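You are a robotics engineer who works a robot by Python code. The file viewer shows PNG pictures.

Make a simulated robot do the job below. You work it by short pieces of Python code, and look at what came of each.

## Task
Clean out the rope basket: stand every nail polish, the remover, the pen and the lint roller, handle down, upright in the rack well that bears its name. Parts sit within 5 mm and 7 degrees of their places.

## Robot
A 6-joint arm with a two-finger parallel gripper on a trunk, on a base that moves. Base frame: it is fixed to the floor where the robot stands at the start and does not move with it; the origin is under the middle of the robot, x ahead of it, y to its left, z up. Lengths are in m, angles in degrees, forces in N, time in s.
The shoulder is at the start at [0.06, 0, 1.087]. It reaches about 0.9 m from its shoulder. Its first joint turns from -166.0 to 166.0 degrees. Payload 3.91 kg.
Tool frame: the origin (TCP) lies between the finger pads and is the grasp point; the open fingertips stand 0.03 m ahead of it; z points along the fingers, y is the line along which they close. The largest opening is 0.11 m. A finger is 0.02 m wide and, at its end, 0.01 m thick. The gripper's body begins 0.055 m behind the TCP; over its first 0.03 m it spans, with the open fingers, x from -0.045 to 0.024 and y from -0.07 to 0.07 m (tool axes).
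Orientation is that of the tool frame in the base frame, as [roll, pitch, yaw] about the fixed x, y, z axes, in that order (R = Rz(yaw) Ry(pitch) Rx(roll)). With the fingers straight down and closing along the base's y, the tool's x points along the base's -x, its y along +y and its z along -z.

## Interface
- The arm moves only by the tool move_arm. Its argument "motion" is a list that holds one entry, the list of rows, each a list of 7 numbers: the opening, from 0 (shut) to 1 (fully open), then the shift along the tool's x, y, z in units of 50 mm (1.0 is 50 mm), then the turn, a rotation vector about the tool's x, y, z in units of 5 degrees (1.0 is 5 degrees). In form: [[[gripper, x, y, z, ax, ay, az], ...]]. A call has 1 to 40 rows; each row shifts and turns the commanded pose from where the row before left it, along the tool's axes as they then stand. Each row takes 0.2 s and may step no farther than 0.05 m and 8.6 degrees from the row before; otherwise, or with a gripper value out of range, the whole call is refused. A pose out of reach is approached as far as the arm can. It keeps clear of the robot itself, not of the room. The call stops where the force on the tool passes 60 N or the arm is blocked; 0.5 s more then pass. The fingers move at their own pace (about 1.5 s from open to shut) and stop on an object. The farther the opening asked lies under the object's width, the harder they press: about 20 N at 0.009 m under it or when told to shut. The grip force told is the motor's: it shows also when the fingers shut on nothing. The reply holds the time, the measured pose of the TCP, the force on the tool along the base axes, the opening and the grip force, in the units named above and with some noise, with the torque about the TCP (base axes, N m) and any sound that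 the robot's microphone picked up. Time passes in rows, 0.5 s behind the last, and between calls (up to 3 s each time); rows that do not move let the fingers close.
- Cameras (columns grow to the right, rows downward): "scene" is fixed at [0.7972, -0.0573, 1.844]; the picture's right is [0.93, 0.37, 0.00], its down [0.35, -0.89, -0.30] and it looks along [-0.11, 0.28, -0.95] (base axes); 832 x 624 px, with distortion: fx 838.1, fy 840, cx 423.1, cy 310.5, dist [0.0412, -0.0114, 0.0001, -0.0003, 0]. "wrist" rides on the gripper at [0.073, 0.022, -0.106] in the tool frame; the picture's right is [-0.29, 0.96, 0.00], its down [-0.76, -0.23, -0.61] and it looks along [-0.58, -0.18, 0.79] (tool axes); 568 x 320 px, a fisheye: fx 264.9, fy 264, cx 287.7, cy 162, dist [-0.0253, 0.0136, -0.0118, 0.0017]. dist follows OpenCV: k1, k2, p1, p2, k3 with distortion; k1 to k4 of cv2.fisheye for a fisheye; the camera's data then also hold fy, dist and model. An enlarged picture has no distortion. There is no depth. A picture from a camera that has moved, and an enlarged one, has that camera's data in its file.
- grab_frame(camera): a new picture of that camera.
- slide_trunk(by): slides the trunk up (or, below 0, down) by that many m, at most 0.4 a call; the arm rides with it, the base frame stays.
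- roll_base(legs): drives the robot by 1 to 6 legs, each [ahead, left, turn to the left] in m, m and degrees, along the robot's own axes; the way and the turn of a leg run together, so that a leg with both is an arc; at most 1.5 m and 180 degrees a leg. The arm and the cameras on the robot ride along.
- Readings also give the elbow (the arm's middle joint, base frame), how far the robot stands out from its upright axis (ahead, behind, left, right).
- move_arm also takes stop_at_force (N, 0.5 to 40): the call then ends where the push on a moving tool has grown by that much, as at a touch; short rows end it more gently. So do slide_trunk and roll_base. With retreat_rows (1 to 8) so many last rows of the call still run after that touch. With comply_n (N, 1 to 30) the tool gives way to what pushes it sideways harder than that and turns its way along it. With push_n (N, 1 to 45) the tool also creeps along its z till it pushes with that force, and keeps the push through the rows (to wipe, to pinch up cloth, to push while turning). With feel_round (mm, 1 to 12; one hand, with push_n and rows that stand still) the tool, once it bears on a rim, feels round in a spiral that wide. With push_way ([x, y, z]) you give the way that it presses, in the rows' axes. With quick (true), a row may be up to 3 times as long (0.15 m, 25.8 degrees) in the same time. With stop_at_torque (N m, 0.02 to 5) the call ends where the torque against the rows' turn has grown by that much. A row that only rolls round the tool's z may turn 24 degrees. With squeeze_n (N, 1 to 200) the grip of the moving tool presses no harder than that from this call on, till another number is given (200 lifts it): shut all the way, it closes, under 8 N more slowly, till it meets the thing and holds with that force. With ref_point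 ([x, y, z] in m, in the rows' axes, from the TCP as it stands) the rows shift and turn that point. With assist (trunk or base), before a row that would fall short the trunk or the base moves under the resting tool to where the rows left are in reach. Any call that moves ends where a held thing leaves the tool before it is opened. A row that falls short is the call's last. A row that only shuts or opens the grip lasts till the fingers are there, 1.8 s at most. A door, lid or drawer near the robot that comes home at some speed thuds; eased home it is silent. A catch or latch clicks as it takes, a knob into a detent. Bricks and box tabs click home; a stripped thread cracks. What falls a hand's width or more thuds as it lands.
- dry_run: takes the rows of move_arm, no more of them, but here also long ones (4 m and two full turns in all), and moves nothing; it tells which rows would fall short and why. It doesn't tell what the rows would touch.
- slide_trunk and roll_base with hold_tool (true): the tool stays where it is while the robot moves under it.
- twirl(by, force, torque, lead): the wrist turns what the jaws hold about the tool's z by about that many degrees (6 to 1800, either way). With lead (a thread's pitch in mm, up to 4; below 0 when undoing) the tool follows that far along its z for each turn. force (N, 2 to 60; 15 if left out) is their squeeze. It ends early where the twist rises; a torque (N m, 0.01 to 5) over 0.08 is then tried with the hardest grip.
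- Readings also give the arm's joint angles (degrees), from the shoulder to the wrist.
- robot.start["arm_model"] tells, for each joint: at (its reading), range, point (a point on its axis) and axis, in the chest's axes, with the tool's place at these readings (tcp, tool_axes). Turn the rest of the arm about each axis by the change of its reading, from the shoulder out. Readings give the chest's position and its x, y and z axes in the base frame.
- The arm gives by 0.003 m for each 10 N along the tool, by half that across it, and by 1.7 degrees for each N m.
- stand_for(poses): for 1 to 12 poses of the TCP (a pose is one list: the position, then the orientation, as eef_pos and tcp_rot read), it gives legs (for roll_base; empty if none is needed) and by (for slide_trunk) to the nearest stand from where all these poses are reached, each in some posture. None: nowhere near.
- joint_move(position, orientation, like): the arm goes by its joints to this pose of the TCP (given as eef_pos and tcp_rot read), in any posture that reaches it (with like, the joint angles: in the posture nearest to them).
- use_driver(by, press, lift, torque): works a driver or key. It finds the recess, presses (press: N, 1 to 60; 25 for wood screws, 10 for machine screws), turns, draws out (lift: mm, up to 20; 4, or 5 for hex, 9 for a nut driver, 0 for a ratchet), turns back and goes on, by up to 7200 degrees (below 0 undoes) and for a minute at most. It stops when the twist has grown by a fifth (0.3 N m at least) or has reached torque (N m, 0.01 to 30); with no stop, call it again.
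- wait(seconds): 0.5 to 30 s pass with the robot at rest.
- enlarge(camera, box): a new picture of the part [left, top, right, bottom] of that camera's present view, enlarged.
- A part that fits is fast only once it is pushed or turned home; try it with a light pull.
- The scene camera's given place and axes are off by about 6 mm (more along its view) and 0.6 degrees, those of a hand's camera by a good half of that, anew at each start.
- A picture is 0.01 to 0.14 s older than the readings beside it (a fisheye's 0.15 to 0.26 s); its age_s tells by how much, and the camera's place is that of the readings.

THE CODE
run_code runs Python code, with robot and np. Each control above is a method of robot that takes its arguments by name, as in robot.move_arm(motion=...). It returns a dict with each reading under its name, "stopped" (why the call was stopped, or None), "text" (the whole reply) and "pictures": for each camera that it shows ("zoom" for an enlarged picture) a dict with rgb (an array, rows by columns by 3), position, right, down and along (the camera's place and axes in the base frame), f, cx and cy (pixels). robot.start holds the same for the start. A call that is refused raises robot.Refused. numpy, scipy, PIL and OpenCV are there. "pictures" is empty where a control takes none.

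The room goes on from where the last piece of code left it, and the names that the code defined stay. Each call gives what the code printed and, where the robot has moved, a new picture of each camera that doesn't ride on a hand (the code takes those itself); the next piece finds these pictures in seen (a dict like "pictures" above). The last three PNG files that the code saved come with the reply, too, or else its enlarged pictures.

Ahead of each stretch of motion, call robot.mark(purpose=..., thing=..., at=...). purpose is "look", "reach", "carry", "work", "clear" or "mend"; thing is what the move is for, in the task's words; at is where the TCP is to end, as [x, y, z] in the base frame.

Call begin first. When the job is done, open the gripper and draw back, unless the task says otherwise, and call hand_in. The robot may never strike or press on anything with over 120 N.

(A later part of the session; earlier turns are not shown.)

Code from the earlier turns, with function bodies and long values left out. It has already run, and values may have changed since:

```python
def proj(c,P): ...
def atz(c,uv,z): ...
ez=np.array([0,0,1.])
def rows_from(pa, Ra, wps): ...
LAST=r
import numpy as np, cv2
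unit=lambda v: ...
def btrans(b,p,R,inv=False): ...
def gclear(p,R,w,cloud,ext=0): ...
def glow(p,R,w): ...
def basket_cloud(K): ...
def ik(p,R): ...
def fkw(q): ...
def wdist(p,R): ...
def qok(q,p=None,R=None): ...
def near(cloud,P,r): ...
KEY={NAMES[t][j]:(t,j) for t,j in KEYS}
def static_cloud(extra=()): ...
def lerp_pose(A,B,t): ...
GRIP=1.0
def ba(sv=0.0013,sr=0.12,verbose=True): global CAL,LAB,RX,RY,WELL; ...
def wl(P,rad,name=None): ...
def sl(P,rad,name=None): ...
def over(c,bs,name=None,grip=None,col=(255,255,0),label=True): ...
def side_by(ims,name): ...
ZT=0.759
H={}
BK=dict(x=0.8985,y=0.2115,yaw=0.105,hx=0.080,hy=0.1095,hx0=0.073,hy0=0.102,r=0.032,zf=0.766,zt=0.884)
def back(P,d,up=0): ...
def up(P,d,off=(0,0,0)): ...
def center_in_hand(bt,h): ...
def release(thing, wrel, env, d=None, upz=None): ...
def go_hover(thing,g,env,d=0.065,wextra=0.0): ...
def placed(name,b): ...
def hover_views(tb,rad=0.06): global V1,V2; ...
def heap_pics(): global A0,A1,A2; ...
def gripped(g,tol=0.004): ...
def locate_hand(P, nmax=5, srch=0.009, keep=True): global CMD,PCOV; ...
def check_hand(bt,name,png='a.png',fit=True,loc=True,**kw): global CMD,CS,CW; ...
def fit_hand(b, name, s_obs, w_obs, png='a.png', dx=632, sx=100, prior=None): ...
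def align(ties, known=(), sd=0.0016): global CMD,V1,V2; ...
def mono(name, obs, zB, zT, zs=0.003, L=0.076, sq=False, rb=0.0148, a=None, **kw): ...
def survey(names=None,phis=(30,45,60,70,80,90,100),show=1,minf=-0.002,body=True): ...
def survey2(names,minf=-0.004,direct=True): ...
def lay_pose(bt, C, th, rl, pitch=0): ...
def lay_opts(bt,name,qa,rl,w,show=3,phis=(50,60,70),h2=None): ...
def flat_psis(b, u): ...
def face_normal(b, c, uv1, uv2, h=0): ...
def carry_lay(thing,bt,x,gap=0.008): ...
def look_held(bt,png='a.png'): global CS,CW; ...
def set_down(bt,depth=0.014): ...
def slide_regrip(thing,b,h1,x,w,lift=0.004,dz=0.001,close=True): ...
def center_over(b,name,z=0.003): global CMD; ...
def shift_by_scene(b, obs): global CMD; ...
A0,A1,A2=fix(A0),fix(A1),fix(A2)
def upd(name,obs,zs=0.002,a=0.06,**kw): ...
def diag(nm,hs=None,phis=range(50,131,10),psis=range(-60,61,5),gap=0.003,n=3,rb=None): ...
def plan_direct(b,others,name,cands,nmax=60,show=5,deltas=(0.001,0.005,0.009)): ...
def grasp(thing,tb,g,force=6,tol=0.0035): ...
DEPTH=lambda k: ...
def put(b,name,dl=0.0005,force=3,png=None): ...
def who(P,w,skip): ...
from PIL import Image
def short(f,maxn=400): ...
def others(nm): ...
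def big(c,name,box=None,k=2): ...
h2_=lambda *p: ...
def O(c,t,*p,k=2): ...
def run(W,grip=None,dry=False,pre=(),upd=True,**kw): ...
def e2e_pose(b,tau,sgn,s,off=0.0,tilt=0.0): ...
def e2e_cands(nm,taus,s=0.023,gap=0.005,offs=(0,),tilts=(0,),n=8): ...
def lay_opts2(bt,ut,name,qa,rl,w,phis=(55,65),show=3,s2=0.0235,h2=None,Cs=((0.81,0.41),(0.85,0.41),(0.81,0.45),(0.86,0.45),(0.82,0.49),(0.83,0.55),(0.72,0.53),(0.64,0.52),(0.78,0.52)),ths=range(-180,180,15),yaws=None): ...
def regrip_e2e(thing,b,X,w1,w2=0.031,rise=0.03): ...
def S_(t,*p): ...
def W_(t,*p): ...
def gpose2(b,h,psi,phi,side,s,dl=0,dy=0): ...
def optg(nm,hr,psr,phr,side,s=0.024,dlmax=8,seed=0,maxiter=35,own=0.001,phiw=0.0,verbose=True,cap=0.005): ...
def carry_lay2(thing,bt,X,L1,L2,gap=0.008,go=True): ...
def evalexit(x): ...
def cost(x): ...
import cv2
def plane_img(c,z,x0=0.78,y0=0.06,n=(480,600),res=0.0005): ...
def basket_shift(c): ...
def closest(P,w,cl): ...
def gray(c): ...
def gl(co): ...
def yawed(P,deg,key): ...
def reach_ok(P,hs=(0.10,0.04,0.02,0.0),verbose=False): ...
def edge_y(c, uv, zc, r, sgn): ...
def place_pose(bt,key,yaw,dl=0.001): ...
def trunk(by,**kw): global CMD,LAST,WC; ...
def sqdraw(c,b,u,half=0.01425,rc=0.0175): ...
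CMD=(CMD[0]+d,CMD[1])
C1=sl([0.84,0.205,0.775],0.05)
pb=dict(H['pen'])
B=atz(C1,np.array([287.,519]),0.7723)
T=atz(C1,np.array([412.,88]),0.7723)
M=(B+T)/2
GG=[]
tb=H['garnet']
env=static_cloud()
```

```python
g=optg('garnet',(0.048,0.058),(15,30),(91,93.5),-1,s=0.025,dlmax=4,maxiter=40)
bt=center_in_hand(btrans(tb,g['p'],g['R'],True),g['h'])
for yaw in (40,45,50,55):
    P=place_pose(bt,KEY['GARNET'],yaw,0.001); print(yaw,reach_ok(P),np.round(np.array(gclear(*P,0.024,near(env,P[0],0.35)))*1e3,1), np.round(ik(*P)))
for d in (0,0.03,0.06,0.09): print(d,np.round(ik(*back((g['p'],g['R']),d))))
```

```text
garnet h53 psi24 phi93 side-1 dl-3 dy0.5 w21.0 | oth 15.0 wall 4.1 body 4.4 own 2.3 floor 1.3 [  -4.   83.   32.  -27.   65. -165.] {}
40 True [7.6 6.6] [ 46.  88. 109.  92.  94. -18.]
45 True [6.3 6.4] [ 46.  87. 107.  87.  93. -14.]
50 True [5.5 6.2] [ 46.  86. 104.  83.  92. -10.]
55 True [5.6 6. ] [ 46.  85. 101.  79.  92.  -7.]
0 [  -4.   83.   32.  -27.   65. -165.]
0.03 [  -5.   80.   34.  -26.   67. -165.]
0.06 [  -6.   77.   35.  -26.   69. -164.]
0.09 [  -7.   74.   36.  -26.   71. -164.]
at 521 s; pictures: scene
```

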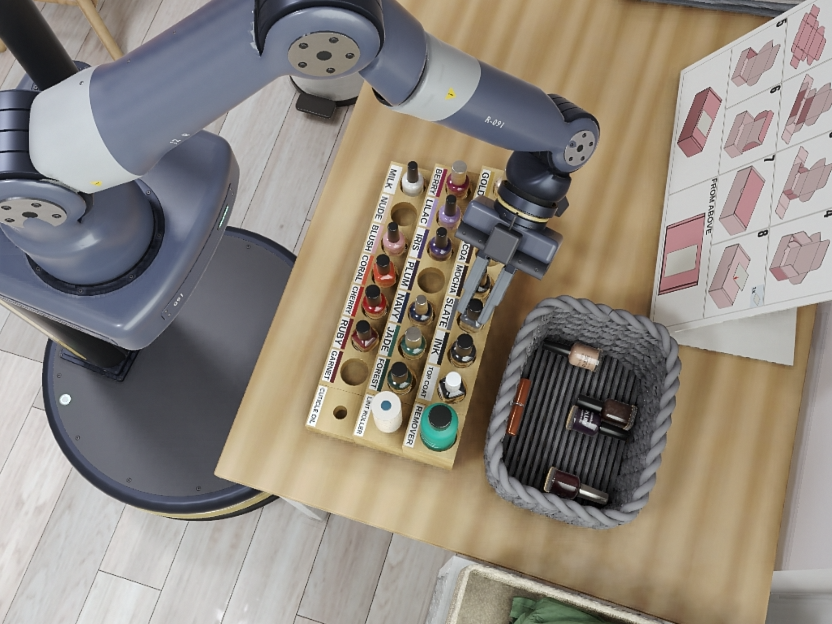

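```python
gG=g
NN=[]
for side in(-1,1):
    for phr in ((80,90),(90,96),(96,106)):
        NN.append(optg('nude',(0.044,0.070),(-40,40),phr,side,s=0.025,dlmax=6,maxiter=25))
gs=e2e_cands('nude',range(-35,36,5),s=0.024,gap=0.004,n=3,offs=(0,),tilts=(-10,0,10))
print(robot.start['arm_model'])
```

```text
nude h53 psi25 phi90 side-1 dl-3 dy0.3 w17.2 | oth 15.0 wall 0.6 body 2.4 own 0.4 floor 3.1 [ -1.  72.  57.  31.  56. -19.] {}
nude h57 psi25 phi96 side-1 dl1 dy-0.4 w17.9 | oth 15.0 wall 1.0 body 3.3 own 1.0 floor 2.2 [ -2.  75.  51.  27.  65. -19.] {}
nude h51 psi27 phi100 side-1 dl2 dy-1.0 w19.1 | oth 15.0 wall 0.9 body 5.9 own 0.9 floor 0.5 [ -1.  79.  44.  27.  72. -19.] {}
nude h48 psi22 phi90 side1 dl-1 dy3.8 w24.6 | oth 15.0 wall 1.4 body 2.4 own 0.3 floor 1.2 [ -2.  73.  56.  27.  56. 161.] {}
nude h50 psi35 phi93 side1 dl-0 dy-0.5 w19.2 | oth 15.0 wall 1.2 body 5.6 own 1.1 floor 0.0 [  2.  77.  50.  38.  67. 153.] {}
nude h55 psi35 phi96 side1 dl3 dy-1.5 w19.9 | oth 15.0 wall 0.9 body 4.8 own 0.9 floor -0.0 [  1.  78.  48.  36.  70. 157.] {}
tau -35 sgn -1 off 0 tl 10 w83 fs1.1 db13.6 fo15.0 [ 1. 84. 36. 34. 79. 69.] sc12.4
tau -30 sgn 1 off 0 tl -10 w83 fs0.8 db13.8 fo15.0 [  -0.   82.   37.   29.   77. -108.] sc12.2
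tau -30 sgn -1 off 0 tl 10 w83 fs0.8 db13.8 fo15.0 [-0. 82. 37. 29. 77. 72.] sc12.2
{'at': [31.16, 20.68, 0.0, 89.06, -0.01, 70.26, -31.16], 'range': [[-164.0, 164.0], [-84.0, 118.0], [0.0, 0.0], [2.0, 152.0], [-164.0, 164.0], [-115.0, 115.0], [-172.0, 172.0]], 'point': [[0.0596, 0.0, -0.1654], [0.0595, 0.0, 0.0002], [0.0925, -0.02, 0.1024], [0.1454, -0.052, 0.3514], [0.2233, -0.0991, 0.2868], [0.4074, -0.2104, 0.2098], [0.4074, -0.2104, 0.1398]], 'axis': [[0.0004, 0.0, -1.0], [0.5174, 0.8558, 0.0002], [0.0, 0.0, 0.0], [0.5174, 0.8558, 0.0002], [0.8056, -0.487, -0.3374], [0.5174, 0.8558, 0.0002], [0.0004, -0.0001, -1.0]], 'slides': [False, False, False, False, False, False, False], 'tcp': [0.4075, -0.2104, 0.0048], 'tool_axes': [[-1.0, 0.0, -0.0004], [0.0, 1.0, -0.0001], [0.0004, -0.0001, -1.0]]}
at 521 s; pictures: none, as the robot has not moved
```

```python
tb=H['nude']
for g in (NN[0],NN[1]):
    bt=center_in_hand(btrans(tb,g['p'],g['R'],True),g['h'])
    print('phi',g['phi'],bt['B'],bt['a'])
    for yaw in (10,0,-10,-20,-30,-40,-50):
        P=place_pose(bt,KEY['NUDE'],yaw,0.001); q=ik(*P)
        c=gclear(*P,0.024,near(env,P[0],0.35))
        print(yaw,None if q is None else np.round(q),'clear',np.round(np.array(c)*1e3,1),'low',np.round((np.array(glow(*P,0.024))-ZT)*1e3,1),'wd %.3f'%wdist(*P), None if q is None else qok(q,*P), reach_ok(P))
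```

```text
phi 89.68875698174773 [-0.0525  0.      0.0253] [ 1.      0.     -0.0054]
10 [ -64.   90.  117. -124.  105.   22.] clear [11.4 15. ] low [59.3 24.2] wd 0.187 False False
0 [ -69.   87.  113. -110.   97.   18.] clear [11.2 15. ] low [59.3 24.2] wd 0.222 True False
-10 [-71.  84. 108. -99.  92.  12.] clear [10.4 15. ] low [59.3 24.2] wd 0.260 True False
-20 [-72.  83. 102. -88.  90.   5.] clear [ 7.4 15. ] low [59.3 24.2] wd 0.300 True False
-30 [-71.  82.  96. -79.  90.  -2.] clear [ 2.2 13.5] low [59.3 24.2] wd 0.340 True False
-40 [-70.  82.  89. -71.  93.  -8.] clear [-2.7 11.5] low [59.3 24.2] wd 0.379 True False
-50 [-67.  83.  82. -64.  96. -14.] clear [-7.5 11. ] low [59.3 24.2] wd 0.416 True False
phi 95.87597029791925 [-0.0566  0.      0.0192] [0.9947 0.     0.1024]
10 [ -63.   93.  113. -122.  111.   23.] clear [14.1 15. ] low [56.   0.2] wd 0.187 False False
0 [ -69.   90.  110. -109.  103.   19.] clear [14.8 15. ] low [56.   0.2] wd 0.222 True False
-10 [-71.  88. 105. -98.  98.  12.] clear [11.7 15. ] low [56.   0.2] wd 0.261 True False
-20 [-72.  86.  99. -88.  96.   5.] clear [ 6.9 13.3] low [56.   0.2] wd 0.300 True False
-30 [-71.  85.  93. -80.  96.  -2.] clear [2.2 8.3] low [56.   0.2] wd 0.340 True False
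-40 [-69.  85.  86. -72.  99.  -8.] clear [-2.7  6.9] low [56.   0.2] wd 0.379 True False
-50 [-67.  86.  80. -65. 102. -13.] clear [-7.5  6.6] low [56.   0.2] wd 0.415 True False
at 521 s; pictures: scene
```

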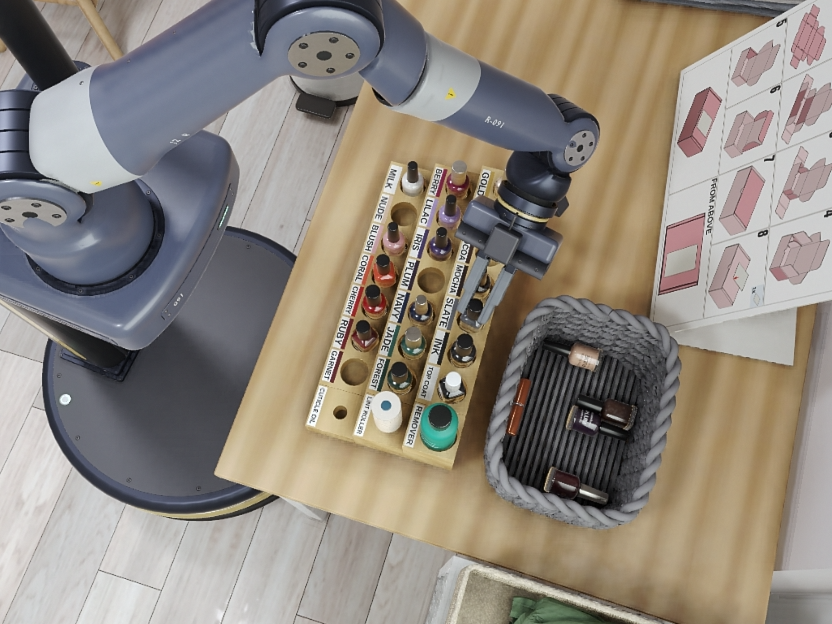

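```python
g=NN[0]; bt=center_in_hand(btrans(tb,g['p'],g['R'],True),g['h'])
P=place_pose(bt,KEY['NUDE'],-15,0.001); reach_ok(P,verbose=True)
def reach_via(P,hs=(0.10,0.04,0.02,0.0),n=6,verbose=False):
    q0=ik(*CMD); q1=ik(*up(P,0.15)); wp=[]
    for t in np.linspace(0,1,n+1)[1:]:
        p,R=fkw(q0+(q1-q0)*t); wp.append((p+ez*0.05*np.sin(np.pi*t),R,GRIP))
    wp+=[(P[0]+ez*h_,P[1],GRIP) for h_ in hs]
    t_=robot.dry_run(motion=[rows_from(*CMD,wp)])['text']
    if verbose or 'every row' not in t_: print(t_[:400])
    return 'every row is in reach' in t_
for g in (NN[0],NN[1]):
    bt=center_in_hand(btrans(tb,g['p'],g['R'],True),g['h'])
    for yaw in (-5,-10,-15,-20):
        print(yaw,reach_via(place_pose(bt,KEY['NUDE'],yaw,0.001)))
```

```text
would fall short: row 1, 2, 3, 4 (row 1: joint 6 at its end (1 is at the shoulder); short by 0.159 m and 120.0 degrees; another posture of the arm reaches the last pose; with assist the robot looks for a place from which the rows are in reach)
Traceback (most recent call last):
  File "code242", line 15, in <module>
    print(yaw,reach_via(place_pose(bt,KEY['NUDE'],yaw,0.001)))
              ~~~~~~~~~^^^^^^^^^^^^^^^^^^^^^^^^^^^^^^^^^^^^^^
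  File "code242", line 7, in reach_via
    p,R=fkw(q0+(q1-q0)*t); wp.append((p+ez*0.05*np.sin(np.pi*t),R,GRIP))
    ^^^
ValueError: too many values to unpack (expected 2)
at 521 s; pictures: scene
```

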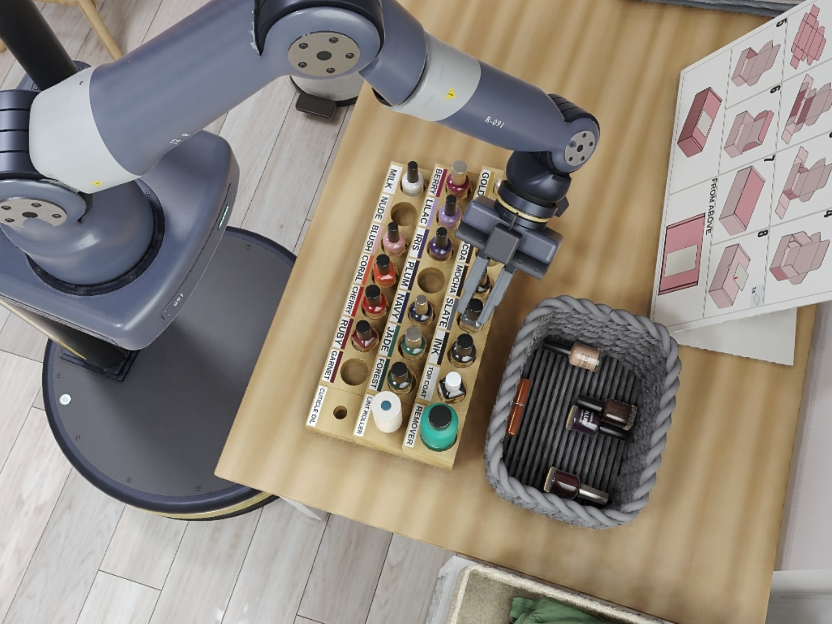

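```python
def reach_via(P,hs=(0.10,0.04,0.02,0.0),n=6,verbose=False):
    q0=ik(*CMD); q1=ik(*up(P,0.15)); wp=[]
    for t in np.linspace(0,1,n+1)[1:]:
        p,R=fkw(q0+(q1-q0)*t)[:2]; wp.append((p+ez*0.05*np.sin(np.pi*t),R,GRIP))
    wp+=[(P[0]+ez*h_,P[1],GRIP) for h_ in hs]
    t_=robot.dry_run(motion=[rows_from(*CMD,wp)])['text']
    if verbose or 'every row' not in t_: print(t_[:400])
    return 'every row is in reach' in t_
for g in (NN[0],NN[1]):
    bt=center_in_hand(btrans(tb,g['p'],g['R'],True),g['h'])
    for yaw in (-5,-10,-15,-20):
        print(yaw,reach_via(place_pose(bt,KEY['NUDE'],yaw,0.001)))
```

```text
-5 True
-10 True
-15 True
-20 True
-5 True
-10 True
-15 True
-20 True
at 521 s; pictures: scene
```

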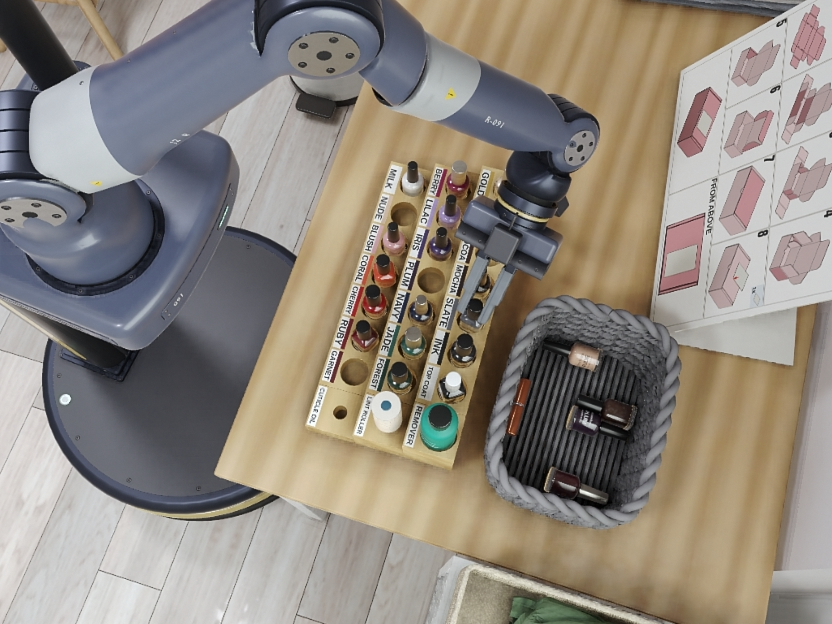

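```python
g=optg('nude',(0.052,0.058),(22,30),(92,95),-1,s=0.025,dlmax=3,maxiter=40)
release('nail polish SLATE',0.025,static_cloud())
go_hover('nail polish NUDE',g,static_cloud(list(H.values())),d=0.055)
hover_views(tb,0.05)
Image.fromarray(sl(WELL[KEY['SLATE']]+ez*0.025,0.045)['rgb']).resize((555,418)).save('b.png')
```

```text
nude h57 psi25 phi95 side-1 dl1 dy-0.1 w17.4 | oth 15.0 wall 1.0 body 3.1 own 1.0 floor 2.5 [ -2.  74.  52.  27.  63. -19.] {}
draw back (0.0, 0.045) [ 3.7  3.7  4.  10.8 15. ]
t 522.4 stop: None | p [0.7392, 0.286, 0.9481] F [-0.2, 0.4, 0.0] w 0.0254 gf 0.0 q [-29, 58, 70, -39, 88, 140] cz 1.0839
    dev mm [ 2.2 -0.5  0.9] deg [-0.09  0.12  0.03]
rows 20 clear finger 14.1@0.85 body 15.0@0.00 held 15.0@0.00 arm 105.0@1.00 badq 0
dry 20 every row is in reach
t 526.9 stop: None | p [0.8599, 0.2611, 0.8557] F [0.0, 0.4, 0.3] w 0.0173 gf 0.1 q [0, 69, 52, 26, 69, -19] cz 1.084
    dev mm [ 1.2 -0.4  3. ] deg [ 0.27 -0.06 -0.06]
at 527 s; pictures: scene, a.png, b.png
```

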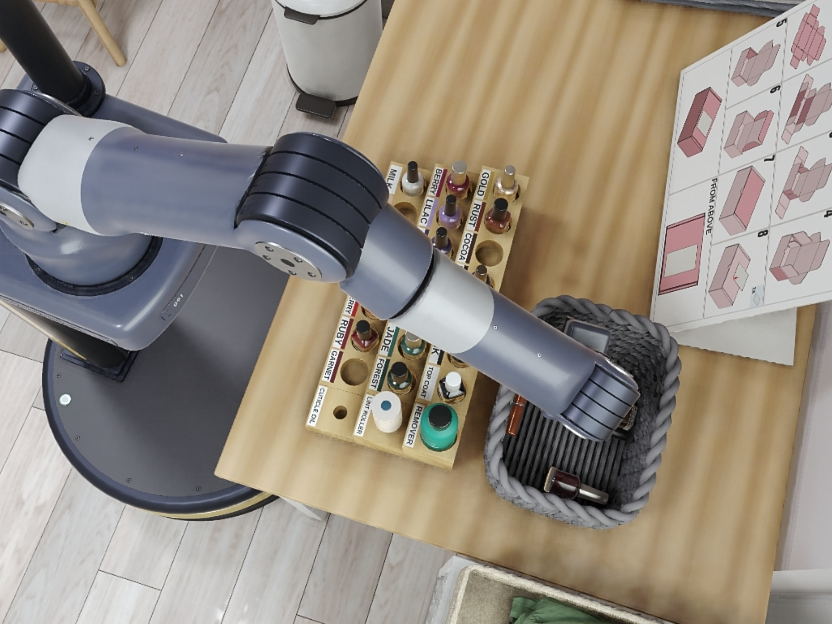

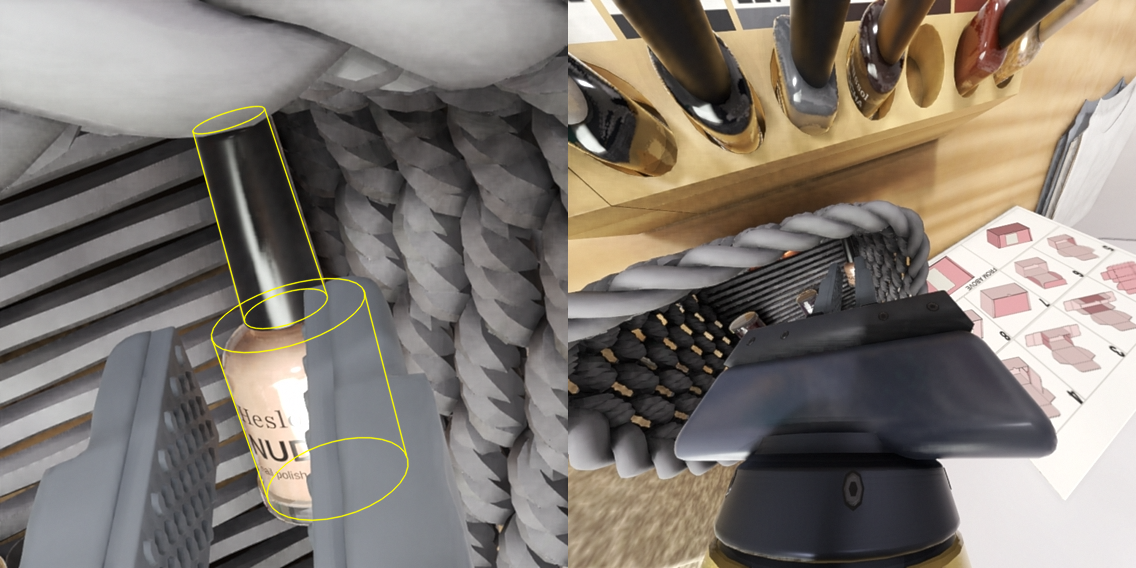

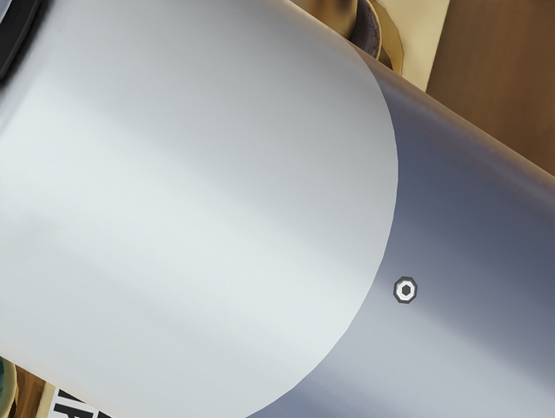

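```python
M=tb['B']+tb['a']*g['h']
Z=wl(M+np.array([0,0.01,0]),0.03)
im=np.ascontiguousarray(Z['rgb'].copy())
im=(255*(im/255.)**0.6).astype('u1')
u=np.array([np.cos(BK['yaw']),np.sin(BK['yaw']),0]); v=np.cross(ez,u); C0=np.array([BK['x'],BK['y'],0])
bc_=basket_cloud(BK); 
sel=bc_[(np.linalg.norm(bc_[:,:2]-M[:2],axis=1)<0.045)&(np.abs(bc_[:,2]-0.765)<0.0045)]
loc_=np.c_[(sel-C0)@u,(sel-C0)@v]
# model wall foot line
pts=[]
for t in np.linspace(0,90,10):
    pts.append(C0+u*(-(BK['hx']-BK['r'])-BK['r']*np.cos(np.radians(t)))+v*((BK['hy']-BK['r'])+BK['r']*np.sin(np.radians(t))))
pts.append(C0+v*BK['hy'])
def dl_(im,c,P,col):
    uv=np.array([proj(c,p) for p in P]).reshape(-1,2); cv2.polylines(im,[np.round(uv*8).astype(np.int32)],False,col,1,cv2.LINE_AA,3)
dl_(im,Z,[p+ez*0.765 for p in pts],(255,0,0))
im1=np.ascontiguousarray((255*(A1['rgb']/255.)**0.7).astype('u1')); dl_(im1,A1,[p+ez*0.765 for p in pts],(255,0,0))
Image.fromarray(im).save('a.png'); Image.fromarray(im1[:320,:560]).resize((1120,640)).save('b.png')
print(Z['position'],M)
```

```text
[0.7986 0.2331 0.9637] [0.8494 0.2939 0.7807]
at 527 s; pictures: a.png, b.png
```

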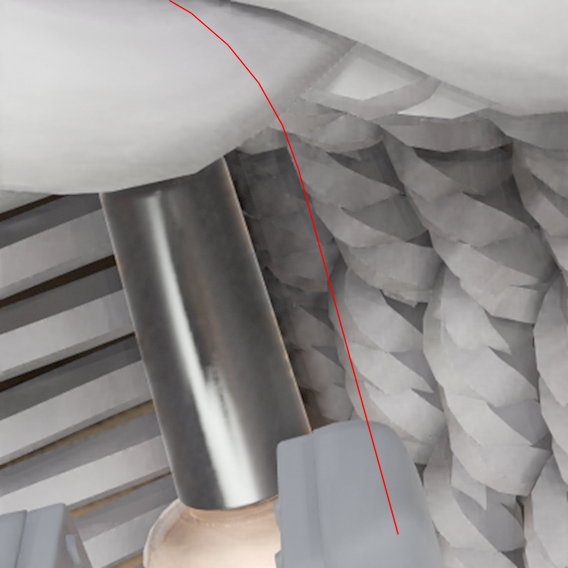

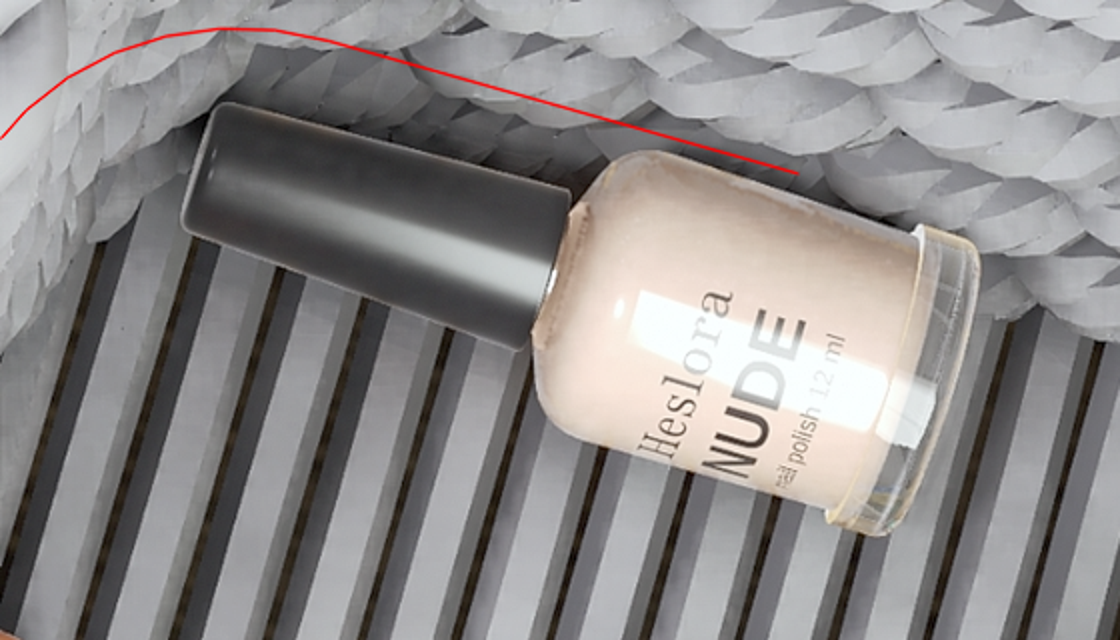

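```python
G=gpose2(tb,0.055,g['psi'],g['phi'],-1,0.025,g['dl'],0); g=dict(g,p=G[0],R=G[1],h=0.055)
st=near(static_cloud(),G[0],0.25)
A=back(G,0.0075); Bp=(A[0]-v*0.008,A[1]); G2=(G[0]-v*0.0065,G[1])
for P,w in((A,0.0174),(Bp,0.0174),(G2,0.0208)): print(np.round(np.array(gclear(*P,w,st))*1e3,1),round((glow(*P,w)[0]-0.765)*1e3,1))
robot.mark(purpose='reach',thing='nail polish NUDE',at=G2[0].tolist())
run([back(G,0.03)],0.0174/0.11)
run([back(G,0.02),back(G,0.012),A],0.0174/0.11,stop_at_force=3)
print(LAST['stopped'])
Image.fromarray(wl(M,0.05)['rgb']).save('a.png')
```

```text
[4.1 5.9] 9.3
[11.6 10.4] 9.3
[5.2 3.6] 1.8
t 527.6 stop: None | p [0.8561, 0.2727, 0.8306] F [-0.6, -0.1, 0.7] w 0.0173 gf 0.0 q [-1, 71, 53, 26, 66, -19] cz 1.084
    dev mm [-2.   0.2 -0.2] deg [-0.2  -0.04 -0.  ]
t 529.2 stop: stopped in row 3: the force on the tool changed by as much as was asked; the commanded pose now lies on the row's line, as far along as the tool got | p [0.8562, 0.2797, 0.8137] F [1.2, 0.4, 0.9] w 0.0173 gf 0.1 q [-2, 73, 52, 27, 64, -19] cz 1.0839
    stopped in row 3: the force on the tool changed by as much as was asked; the commanded pose now lies on the row's line, as far along as the tool got
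   !! dev mm [ 0.6 -1.7  3.2] deg [-0.19 -0.03 -0.04]
stopped in row 3: the force on the tool changed by as much as was asked; the commanded pose now lies on the row's line, as far along as the tool got
at 529 s; pictures: scene, a.png
```

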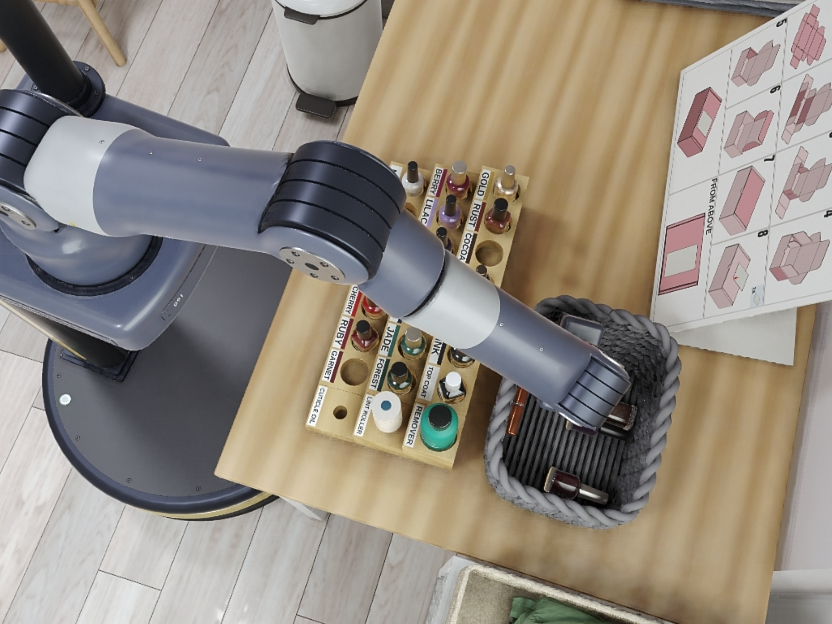

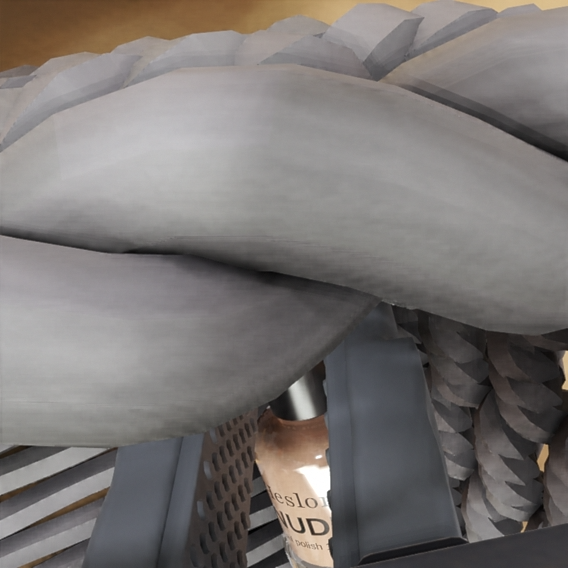

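```python
print(LAST['text'][:900])
print('to A',np.round(CMD[1].T@(A[0]-CMD[0])*1e3,1))
r=robot.wait(seconds=1.0); print(r['contact_force'],r['torque'],r['text'][-400:])
Z=wl(M,0.05)
Image.fromarray(over(Z,[tb],label=False,grip=None)).save('a.png')
Image.fromarray(robot.grab_frame(camera='wrist')['pictures']['wrist']['rgb']).resize((1136,640)).save('b.png')
```

```text
clock: 529.2
eef_pos: [0.8562, 0.2797, 0.8137]
tcp_rot: [155.5, -4.5, -173.1]
contact_force: [1.2, 0.4, 0.9]
torque: [-0.01, -0.01, -0.01]
width: 0.0173
gripper_force: 0.1
joint angles: [-1.5, 73.1, 0.0, 52.4, 26.8, 64.1, -18.7]
elbow: [0.6222, 0.1904, 1.2253]
joints allow a turn about the tool's z of: [190.0, -150.0]
trunk travel left (down, up): [-0.525, 0.065]
robot x, y, heading: [0.2254, 0.1866, -0.5]
stands out: [0.708, 0.296, 0.296, 0.296]
chest position: [0.2231, 0.1849, 1.0839]
chest axes: [[1.0, -0.007, -0.0013], [0.007, 1.0, -0.0005], [0.0013, 0.0005, 1.0]]
stopped in row 3: the force on the tool changed by as much as was asked; the commanded pose now lies on the row's line, as far along as the tool got
to A [0.2 0.3 3.6]
[0.0, 0.1, 0.0] [-0.02, 0.01, -0.01] ue: [-0.02, 0.01, -0.01]
width: 0.0173
gripper_force: 0.1
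joint angles: [-1.5, 73.1, 0.0, 52.4, 26.8, 64.1, -18.7]
elbow: [0.6222, 0.1904, 1.2253]
trunk travel left (down, up): [-0.525, 0.065]
robot x, y, heading: [0.2253, 0.1866, -0.5]
stands out: [0.708, 0.296, 0.296, 0.296]
chest position: [0.2231, 0.1849, 1.084]
chest axes: [[1.0, -0.007, -0.0013], [0.007, 1.0, -0.0005], [0.0013, 0.0005, 1.0]]
at 530 s; pictures: scene, a.png, b.png
```

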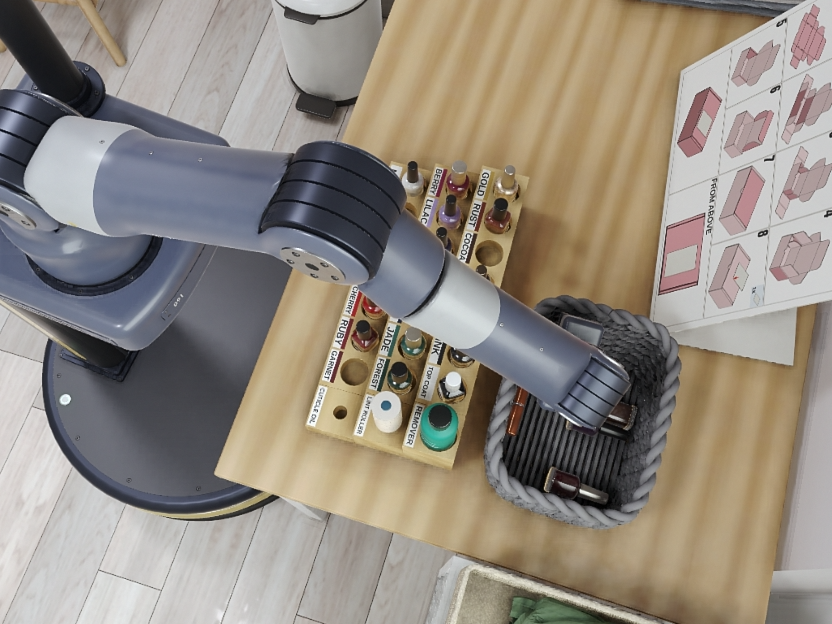

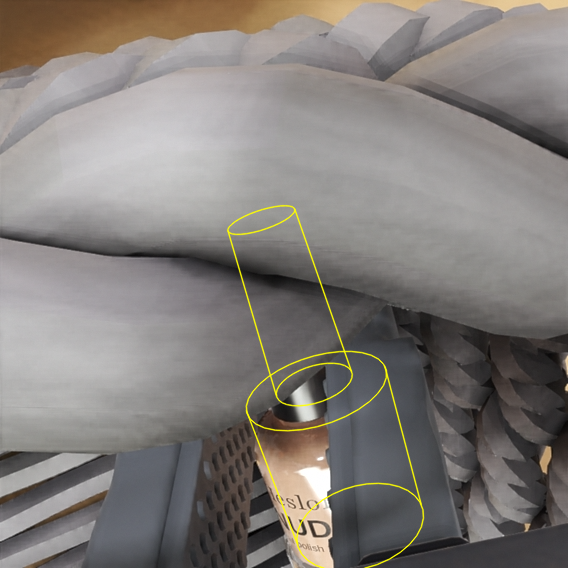

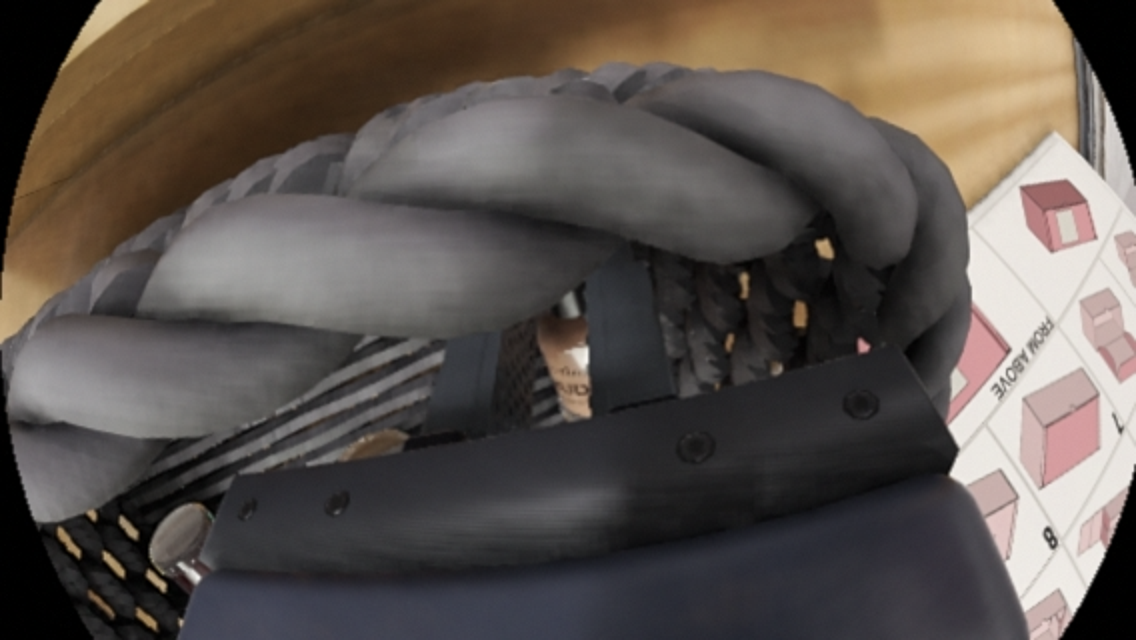

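```python
Zs=sl([0.86,0.27,0.87],0.07)
Image.fromarray(over(Zs,[tb],label=False,grip=(CMD[0],CMD[1],0.0173))).save('a.png')
Z=wl(tb['B']+tb['a']*0.03,0.028)
im=(255*(Z['rgb']/255.)**0.7).astype('u1')
Image.fromarray(over(dict(Z,rgb=im),[tb],label=False,grip=(CMD[0],CMD[1],0.0173))).save('b.png')
print(CMD[0],Z['position'])
```

```text
[0.8561 0.2791 0.8133] [0.7946 0.2521 0.9215]
at 530 s; pictures: a.png, b.png
```

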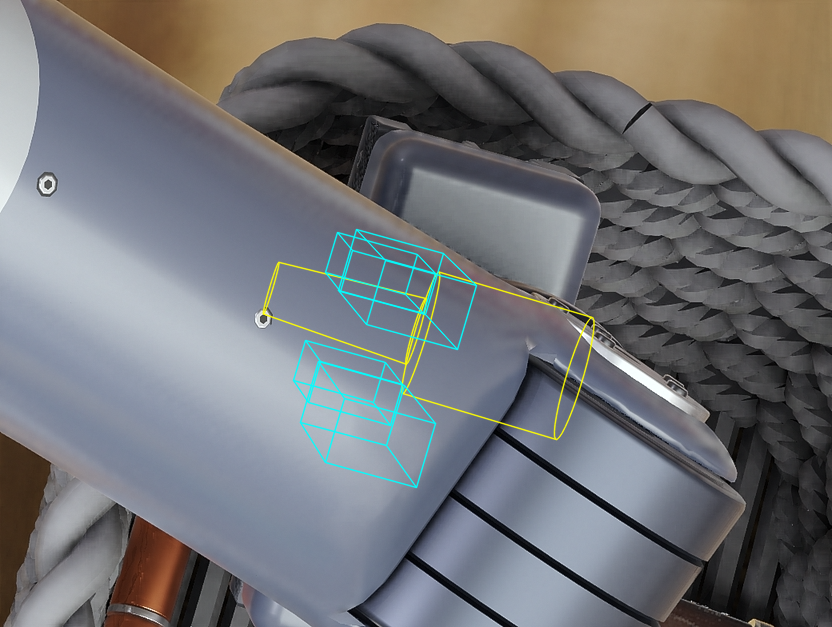

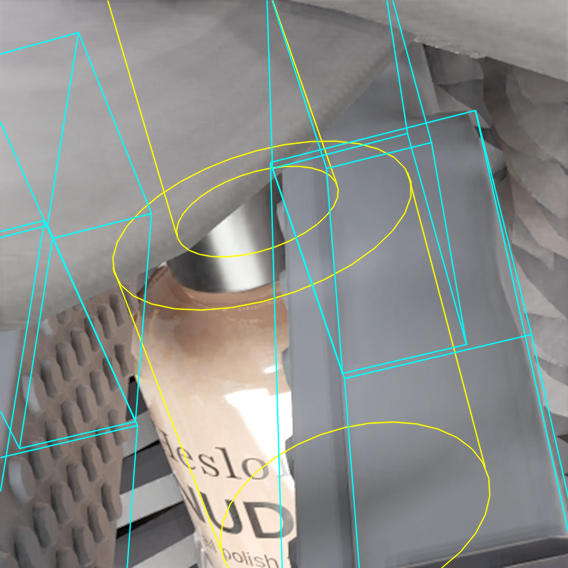

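```python
t2=dict(tb); t2['B']=tb['B']+np.array([0.0034,-0.0010,0])
Image.fromarray(over(dict(Z,rgb=im),[t2],label=False)).save('b.png')
Z2=wl(tb['B']+tb['a']*0.012,0.028); im2=(255*(Z2['rgb']/255.)**0.8).astype('u1')
Image.fromarray(over(dict(Z2,rgb=im2),[t2],label=False)).save('c.png')
Z3=wl(H['plum']['B'],0.03); Z4=wl(H['garnet']['B'],0.03)
side_by([over(Z3,[H['plum']],label=False),over(Z4,[H['garnet']],label=False)],'a.png')
```

```text
at 530 s; pictures: b.png, c.png, a.png
```

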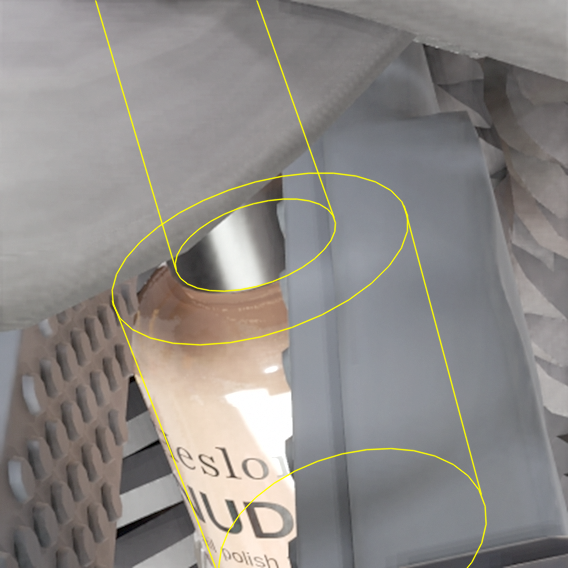

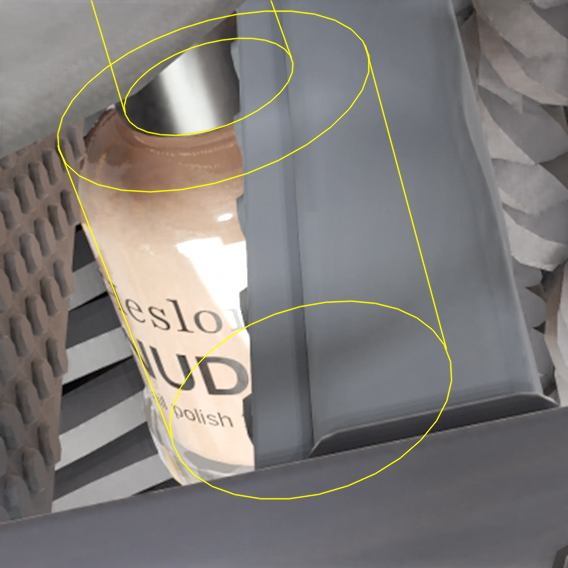

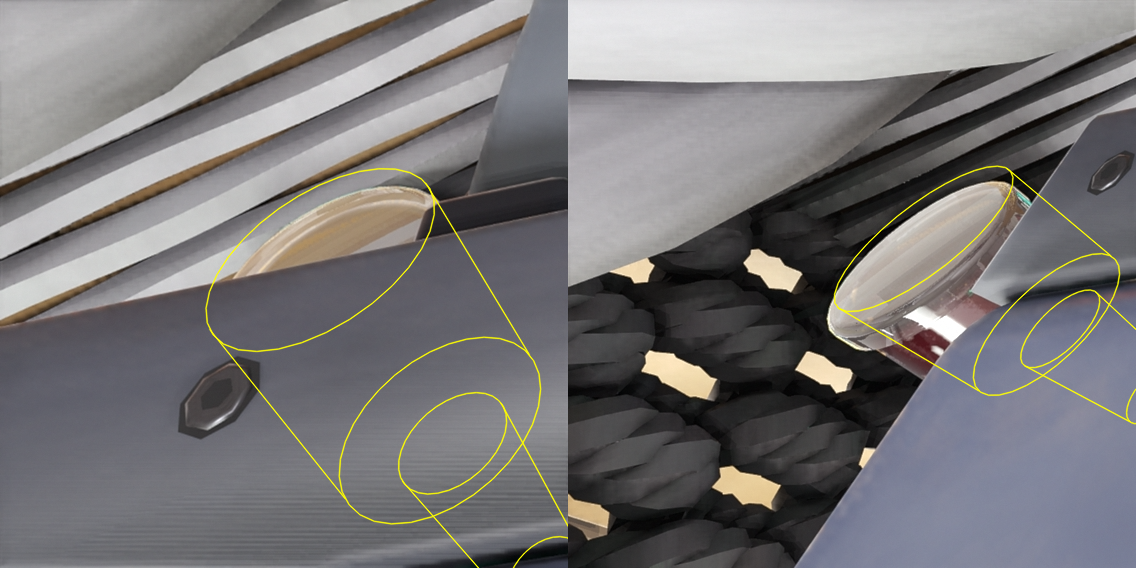

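```python
CMD=(CMD[0]+np.array([-0.003,0.0012,0]),CMD[1])
A_=(A[0]-v*0.0007+A[1][:,2]*(-0.0005),A[1]); Bp=(A[0]-v*0.008,A[1])
mid=(A_[0]-A_[1][:,2]*0.003,A_[1])
run([mid,A_,lerp_pose(A_,Bp,0.5),Bp],0.0174/0.11,stop_at_force=3)
Z=wl(tb['B']+tb['a']*0.025,0.032); im=(255*(Z['rgb']/255.)**0.7).astype('u1')
Image.fromarray(over(dict(Z,rgb=im),[tb],label=False,grip=(CMD[0],CMD[1],0.0173))).save('a.png')
```

```text
t 531.4 stop: None | p [0.8584, 0.2727, 0.8111] F [-0.5, 0.2, 0.4] w 0.0176 gf 0.3 q [-1, 74, 51, 27, 65, -19] cz 1.0839
    dev mm [ 2.  -0.8  0.7] deg [ 0.2   0.17 -0.05]
at 531 s; pictures: scene, a.png
```

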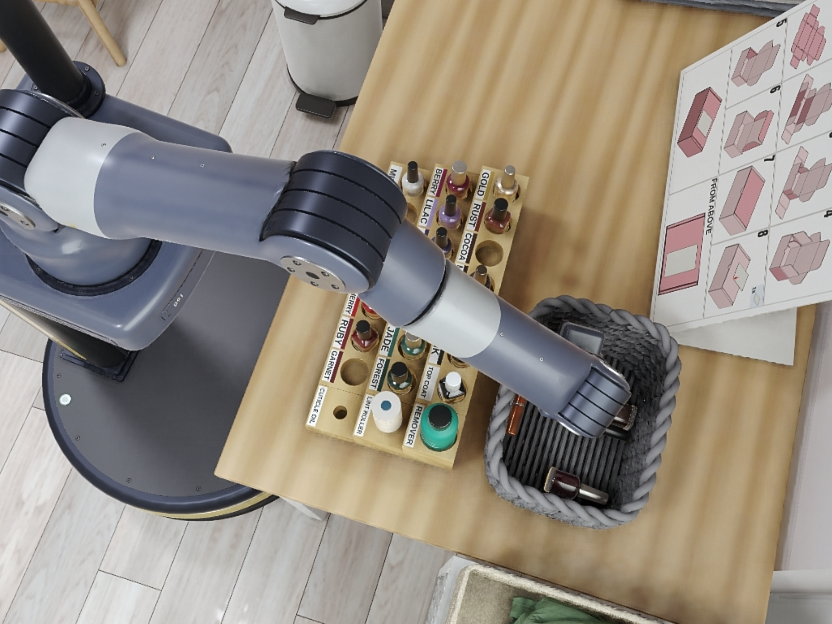

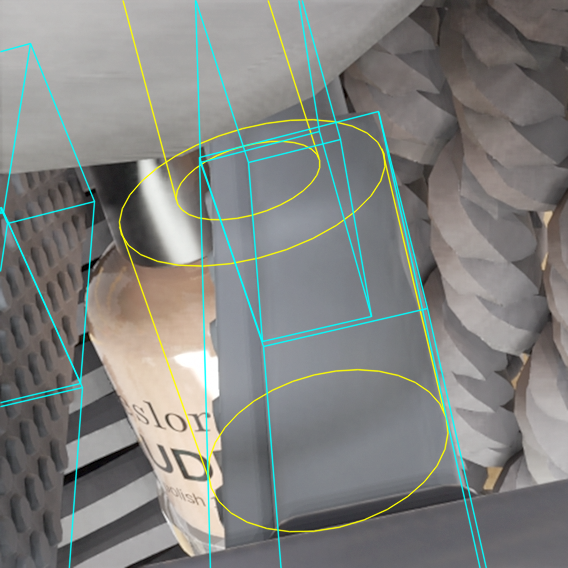

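```python
from scipy.optimize import least_squares
def silh_res(c,b,h,r,uv):
    # signed miss of the pixel's ray from a cylinder of radius r about the axis
    o=c['position']; d=unit(atz(c,np.array(uv,float),0.78)-o); n=unit(np.cross(d,b['a'])); return abs((b['B']-o)@n)-r
def arc_res(c,b,h,r,uv):
    o=c['position']; d=unit(atz(c,np.array(uv,float),0.78)-o); Cc=b['B']+b['a']*h; t=((Cc-o)@b['a'])/(d@b['a']); return np.linalg.norm(o+d*t-Cc)-r
def mk(x):
    yaw=np.arctan2(tb['a'][1],tb['a'][0])+x[2]; a=np.array([np.cos(yaw),np.sin(yaw),0]); N=tb['B']+tb['a']*0.039+np.array([x[0],x[1],0]); return dict(tb,a=a,B=N-a*0.039)
def res(x):
    b=mk(x); r=[silh_res(Z,b,0,0.0079,(98,168)),silh_res(Z,b,0,0.0083,(120,245)),silh_res(Z,b,0,0.0153,(92,325)),silh_res(Z,b,0,0.0153,(130,425)),silh_res(Z,b,0,0.0158,(165,515))]
    r+=[0.5*arc_res(Z,b,0.0392,0.0083,p) for p in((150,265),(188,263))]
    return np.array(r)*1e3
s_=least_squares(res,[0.002,-0.007,0.05],x_scale=[0.001,0.001,0.02]); print(s_.x,s_.fun); t2=mk(s_.x)
Image.fromarray(over(dict(Z,rgb=im),[t2],label=False)).save('a.png')
bh=btrans(t2,*CMD,inv=True); print('cap point in tool',np.round((bh['B']+bh['a']*0.055)*1e3,1),bh['a'])
```

```text
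[ 0.0027 -0.0071  0.0306] [-0.0953  0.356  -0.3564  0.1127 -0.0174  0.0074 -0.005 ]
cap point in tool [-1.2  0.4 33.1] [ 0.9967 -0.0182  0.0787]
at 531 s; pictures: a.png
```

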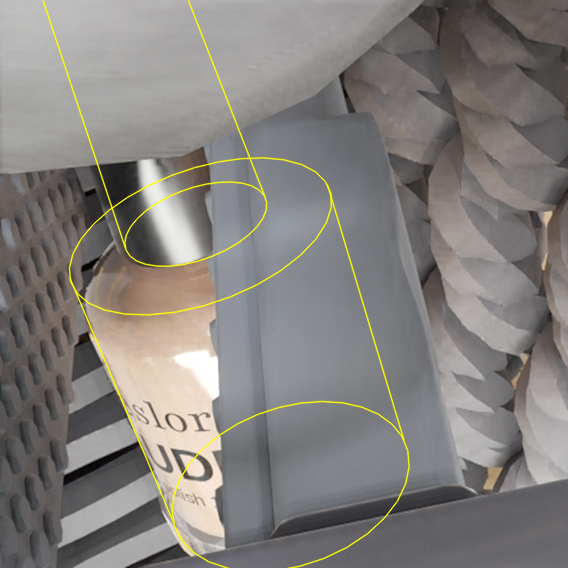

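```python
H['nude']=t2
G2=(CMD[0]+CMD[1]@np.array([0,0.0005,0.008]),CMD[1])
run([lerp_pose(CMD,G2,0.15),lerp_pose(CMD,G2,0.5),G2],0.0208/0.11,stop_at_force=4)
left=(G2[0]-CMD[0])@CMD[1][:,2]; print('left',left)
if left<0.002:
    run([CMD],0.0)
    print(LAST['width'],LAST['gripper_force'])
    bt=center_in_hand(btrans(t2,*CMD,inv=True),0.055); print(bt['B'],bt['a'])
    Z=wl(tb['B']+tb['a']*0.025,0.032); im=(255*(Z['rgb']/255.)**0.7).astype('u1')
    Image.fromarray(over(dict(Z,rgb=im),[btrans(bt,*CMD)],label=False)).save('a.png')
```

```text
t 532.8 stop: stopped in row 3: the force on the tool changed by as much as was asked; the commanded pose now lies on the row's line, as far along as the tool got | p [0.8578, 0.2734, 0.8055] F [1.0, -0.9, -0.1] w 0.0214 gf 0.1 q [-1, 75, 51, 27, 65, -19] cz 1.0839
    stopped in row 3: the force on the tool changed by as much as was asked; the commanded pose now lies on the row's line, as far along as the tool got
   !! dev mm [ 2.3 -2.4  1.7] deg [ 0.14  0.19 -0.  ]
left 0.002779473417013615
at 533 s; pictures: scene
```

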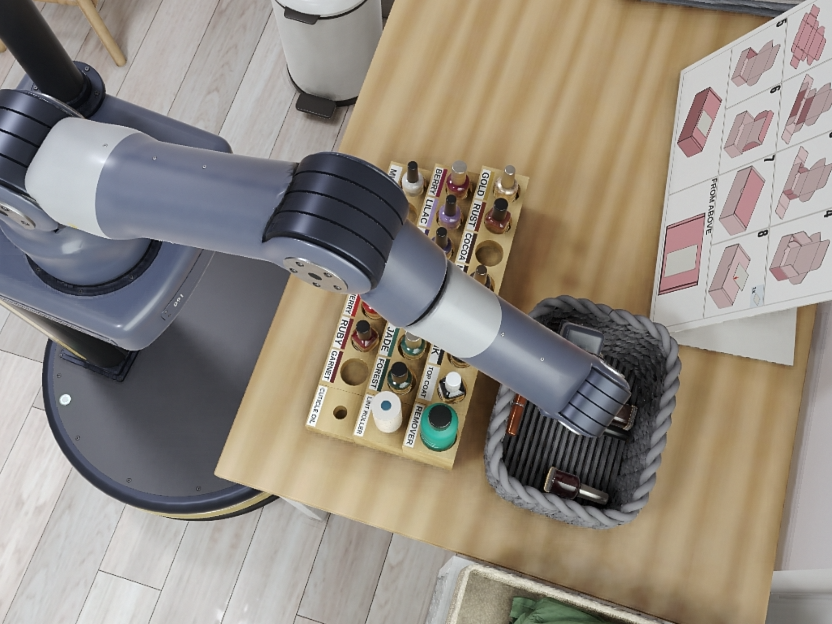

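```python
print(LAST['contact_force'],LAST['torque'])
Z=wl(tb['B']+tb['a']*0.025,0.032); im=(255*(Z['rgb']/255.)**0.7).astype('u1')
Z3=wl(H['plum']['B'],0.03); Z4=wl(H['garnet']['B'],0.03)
side_by([over(dict(Z,rgb=im),[t2],label=False),over(Z4,[H['garnet']],label=False)],'a.png')
Image.fromarray(over(Z3,[H['plum']],label=False)).save('b.png')
st=near(static_cloud(),CMD[0],0.25); print(np.round(np.array(gclear(*CMD,0.0214,st))*1e3,1),(glow(*CMD,0.0214)[0]-0.765)*1e3)
bh=btrans(t2,*CMD,inv=True); print('cap point in tool',np.round((bh['B']+bh['a']*0.055)*1e3,1),bh['a'])
```

```text
[1.0, -0.9, -0.1] [-0.01, 0.03, 0.05]
[8.3 5.8] 3.458530248503733
cap point in tool [ 0.5  1.5 27.9] [ 0.9965 -0.0195  0.0814]
at 533 s; pictures: a.png, b.png
```

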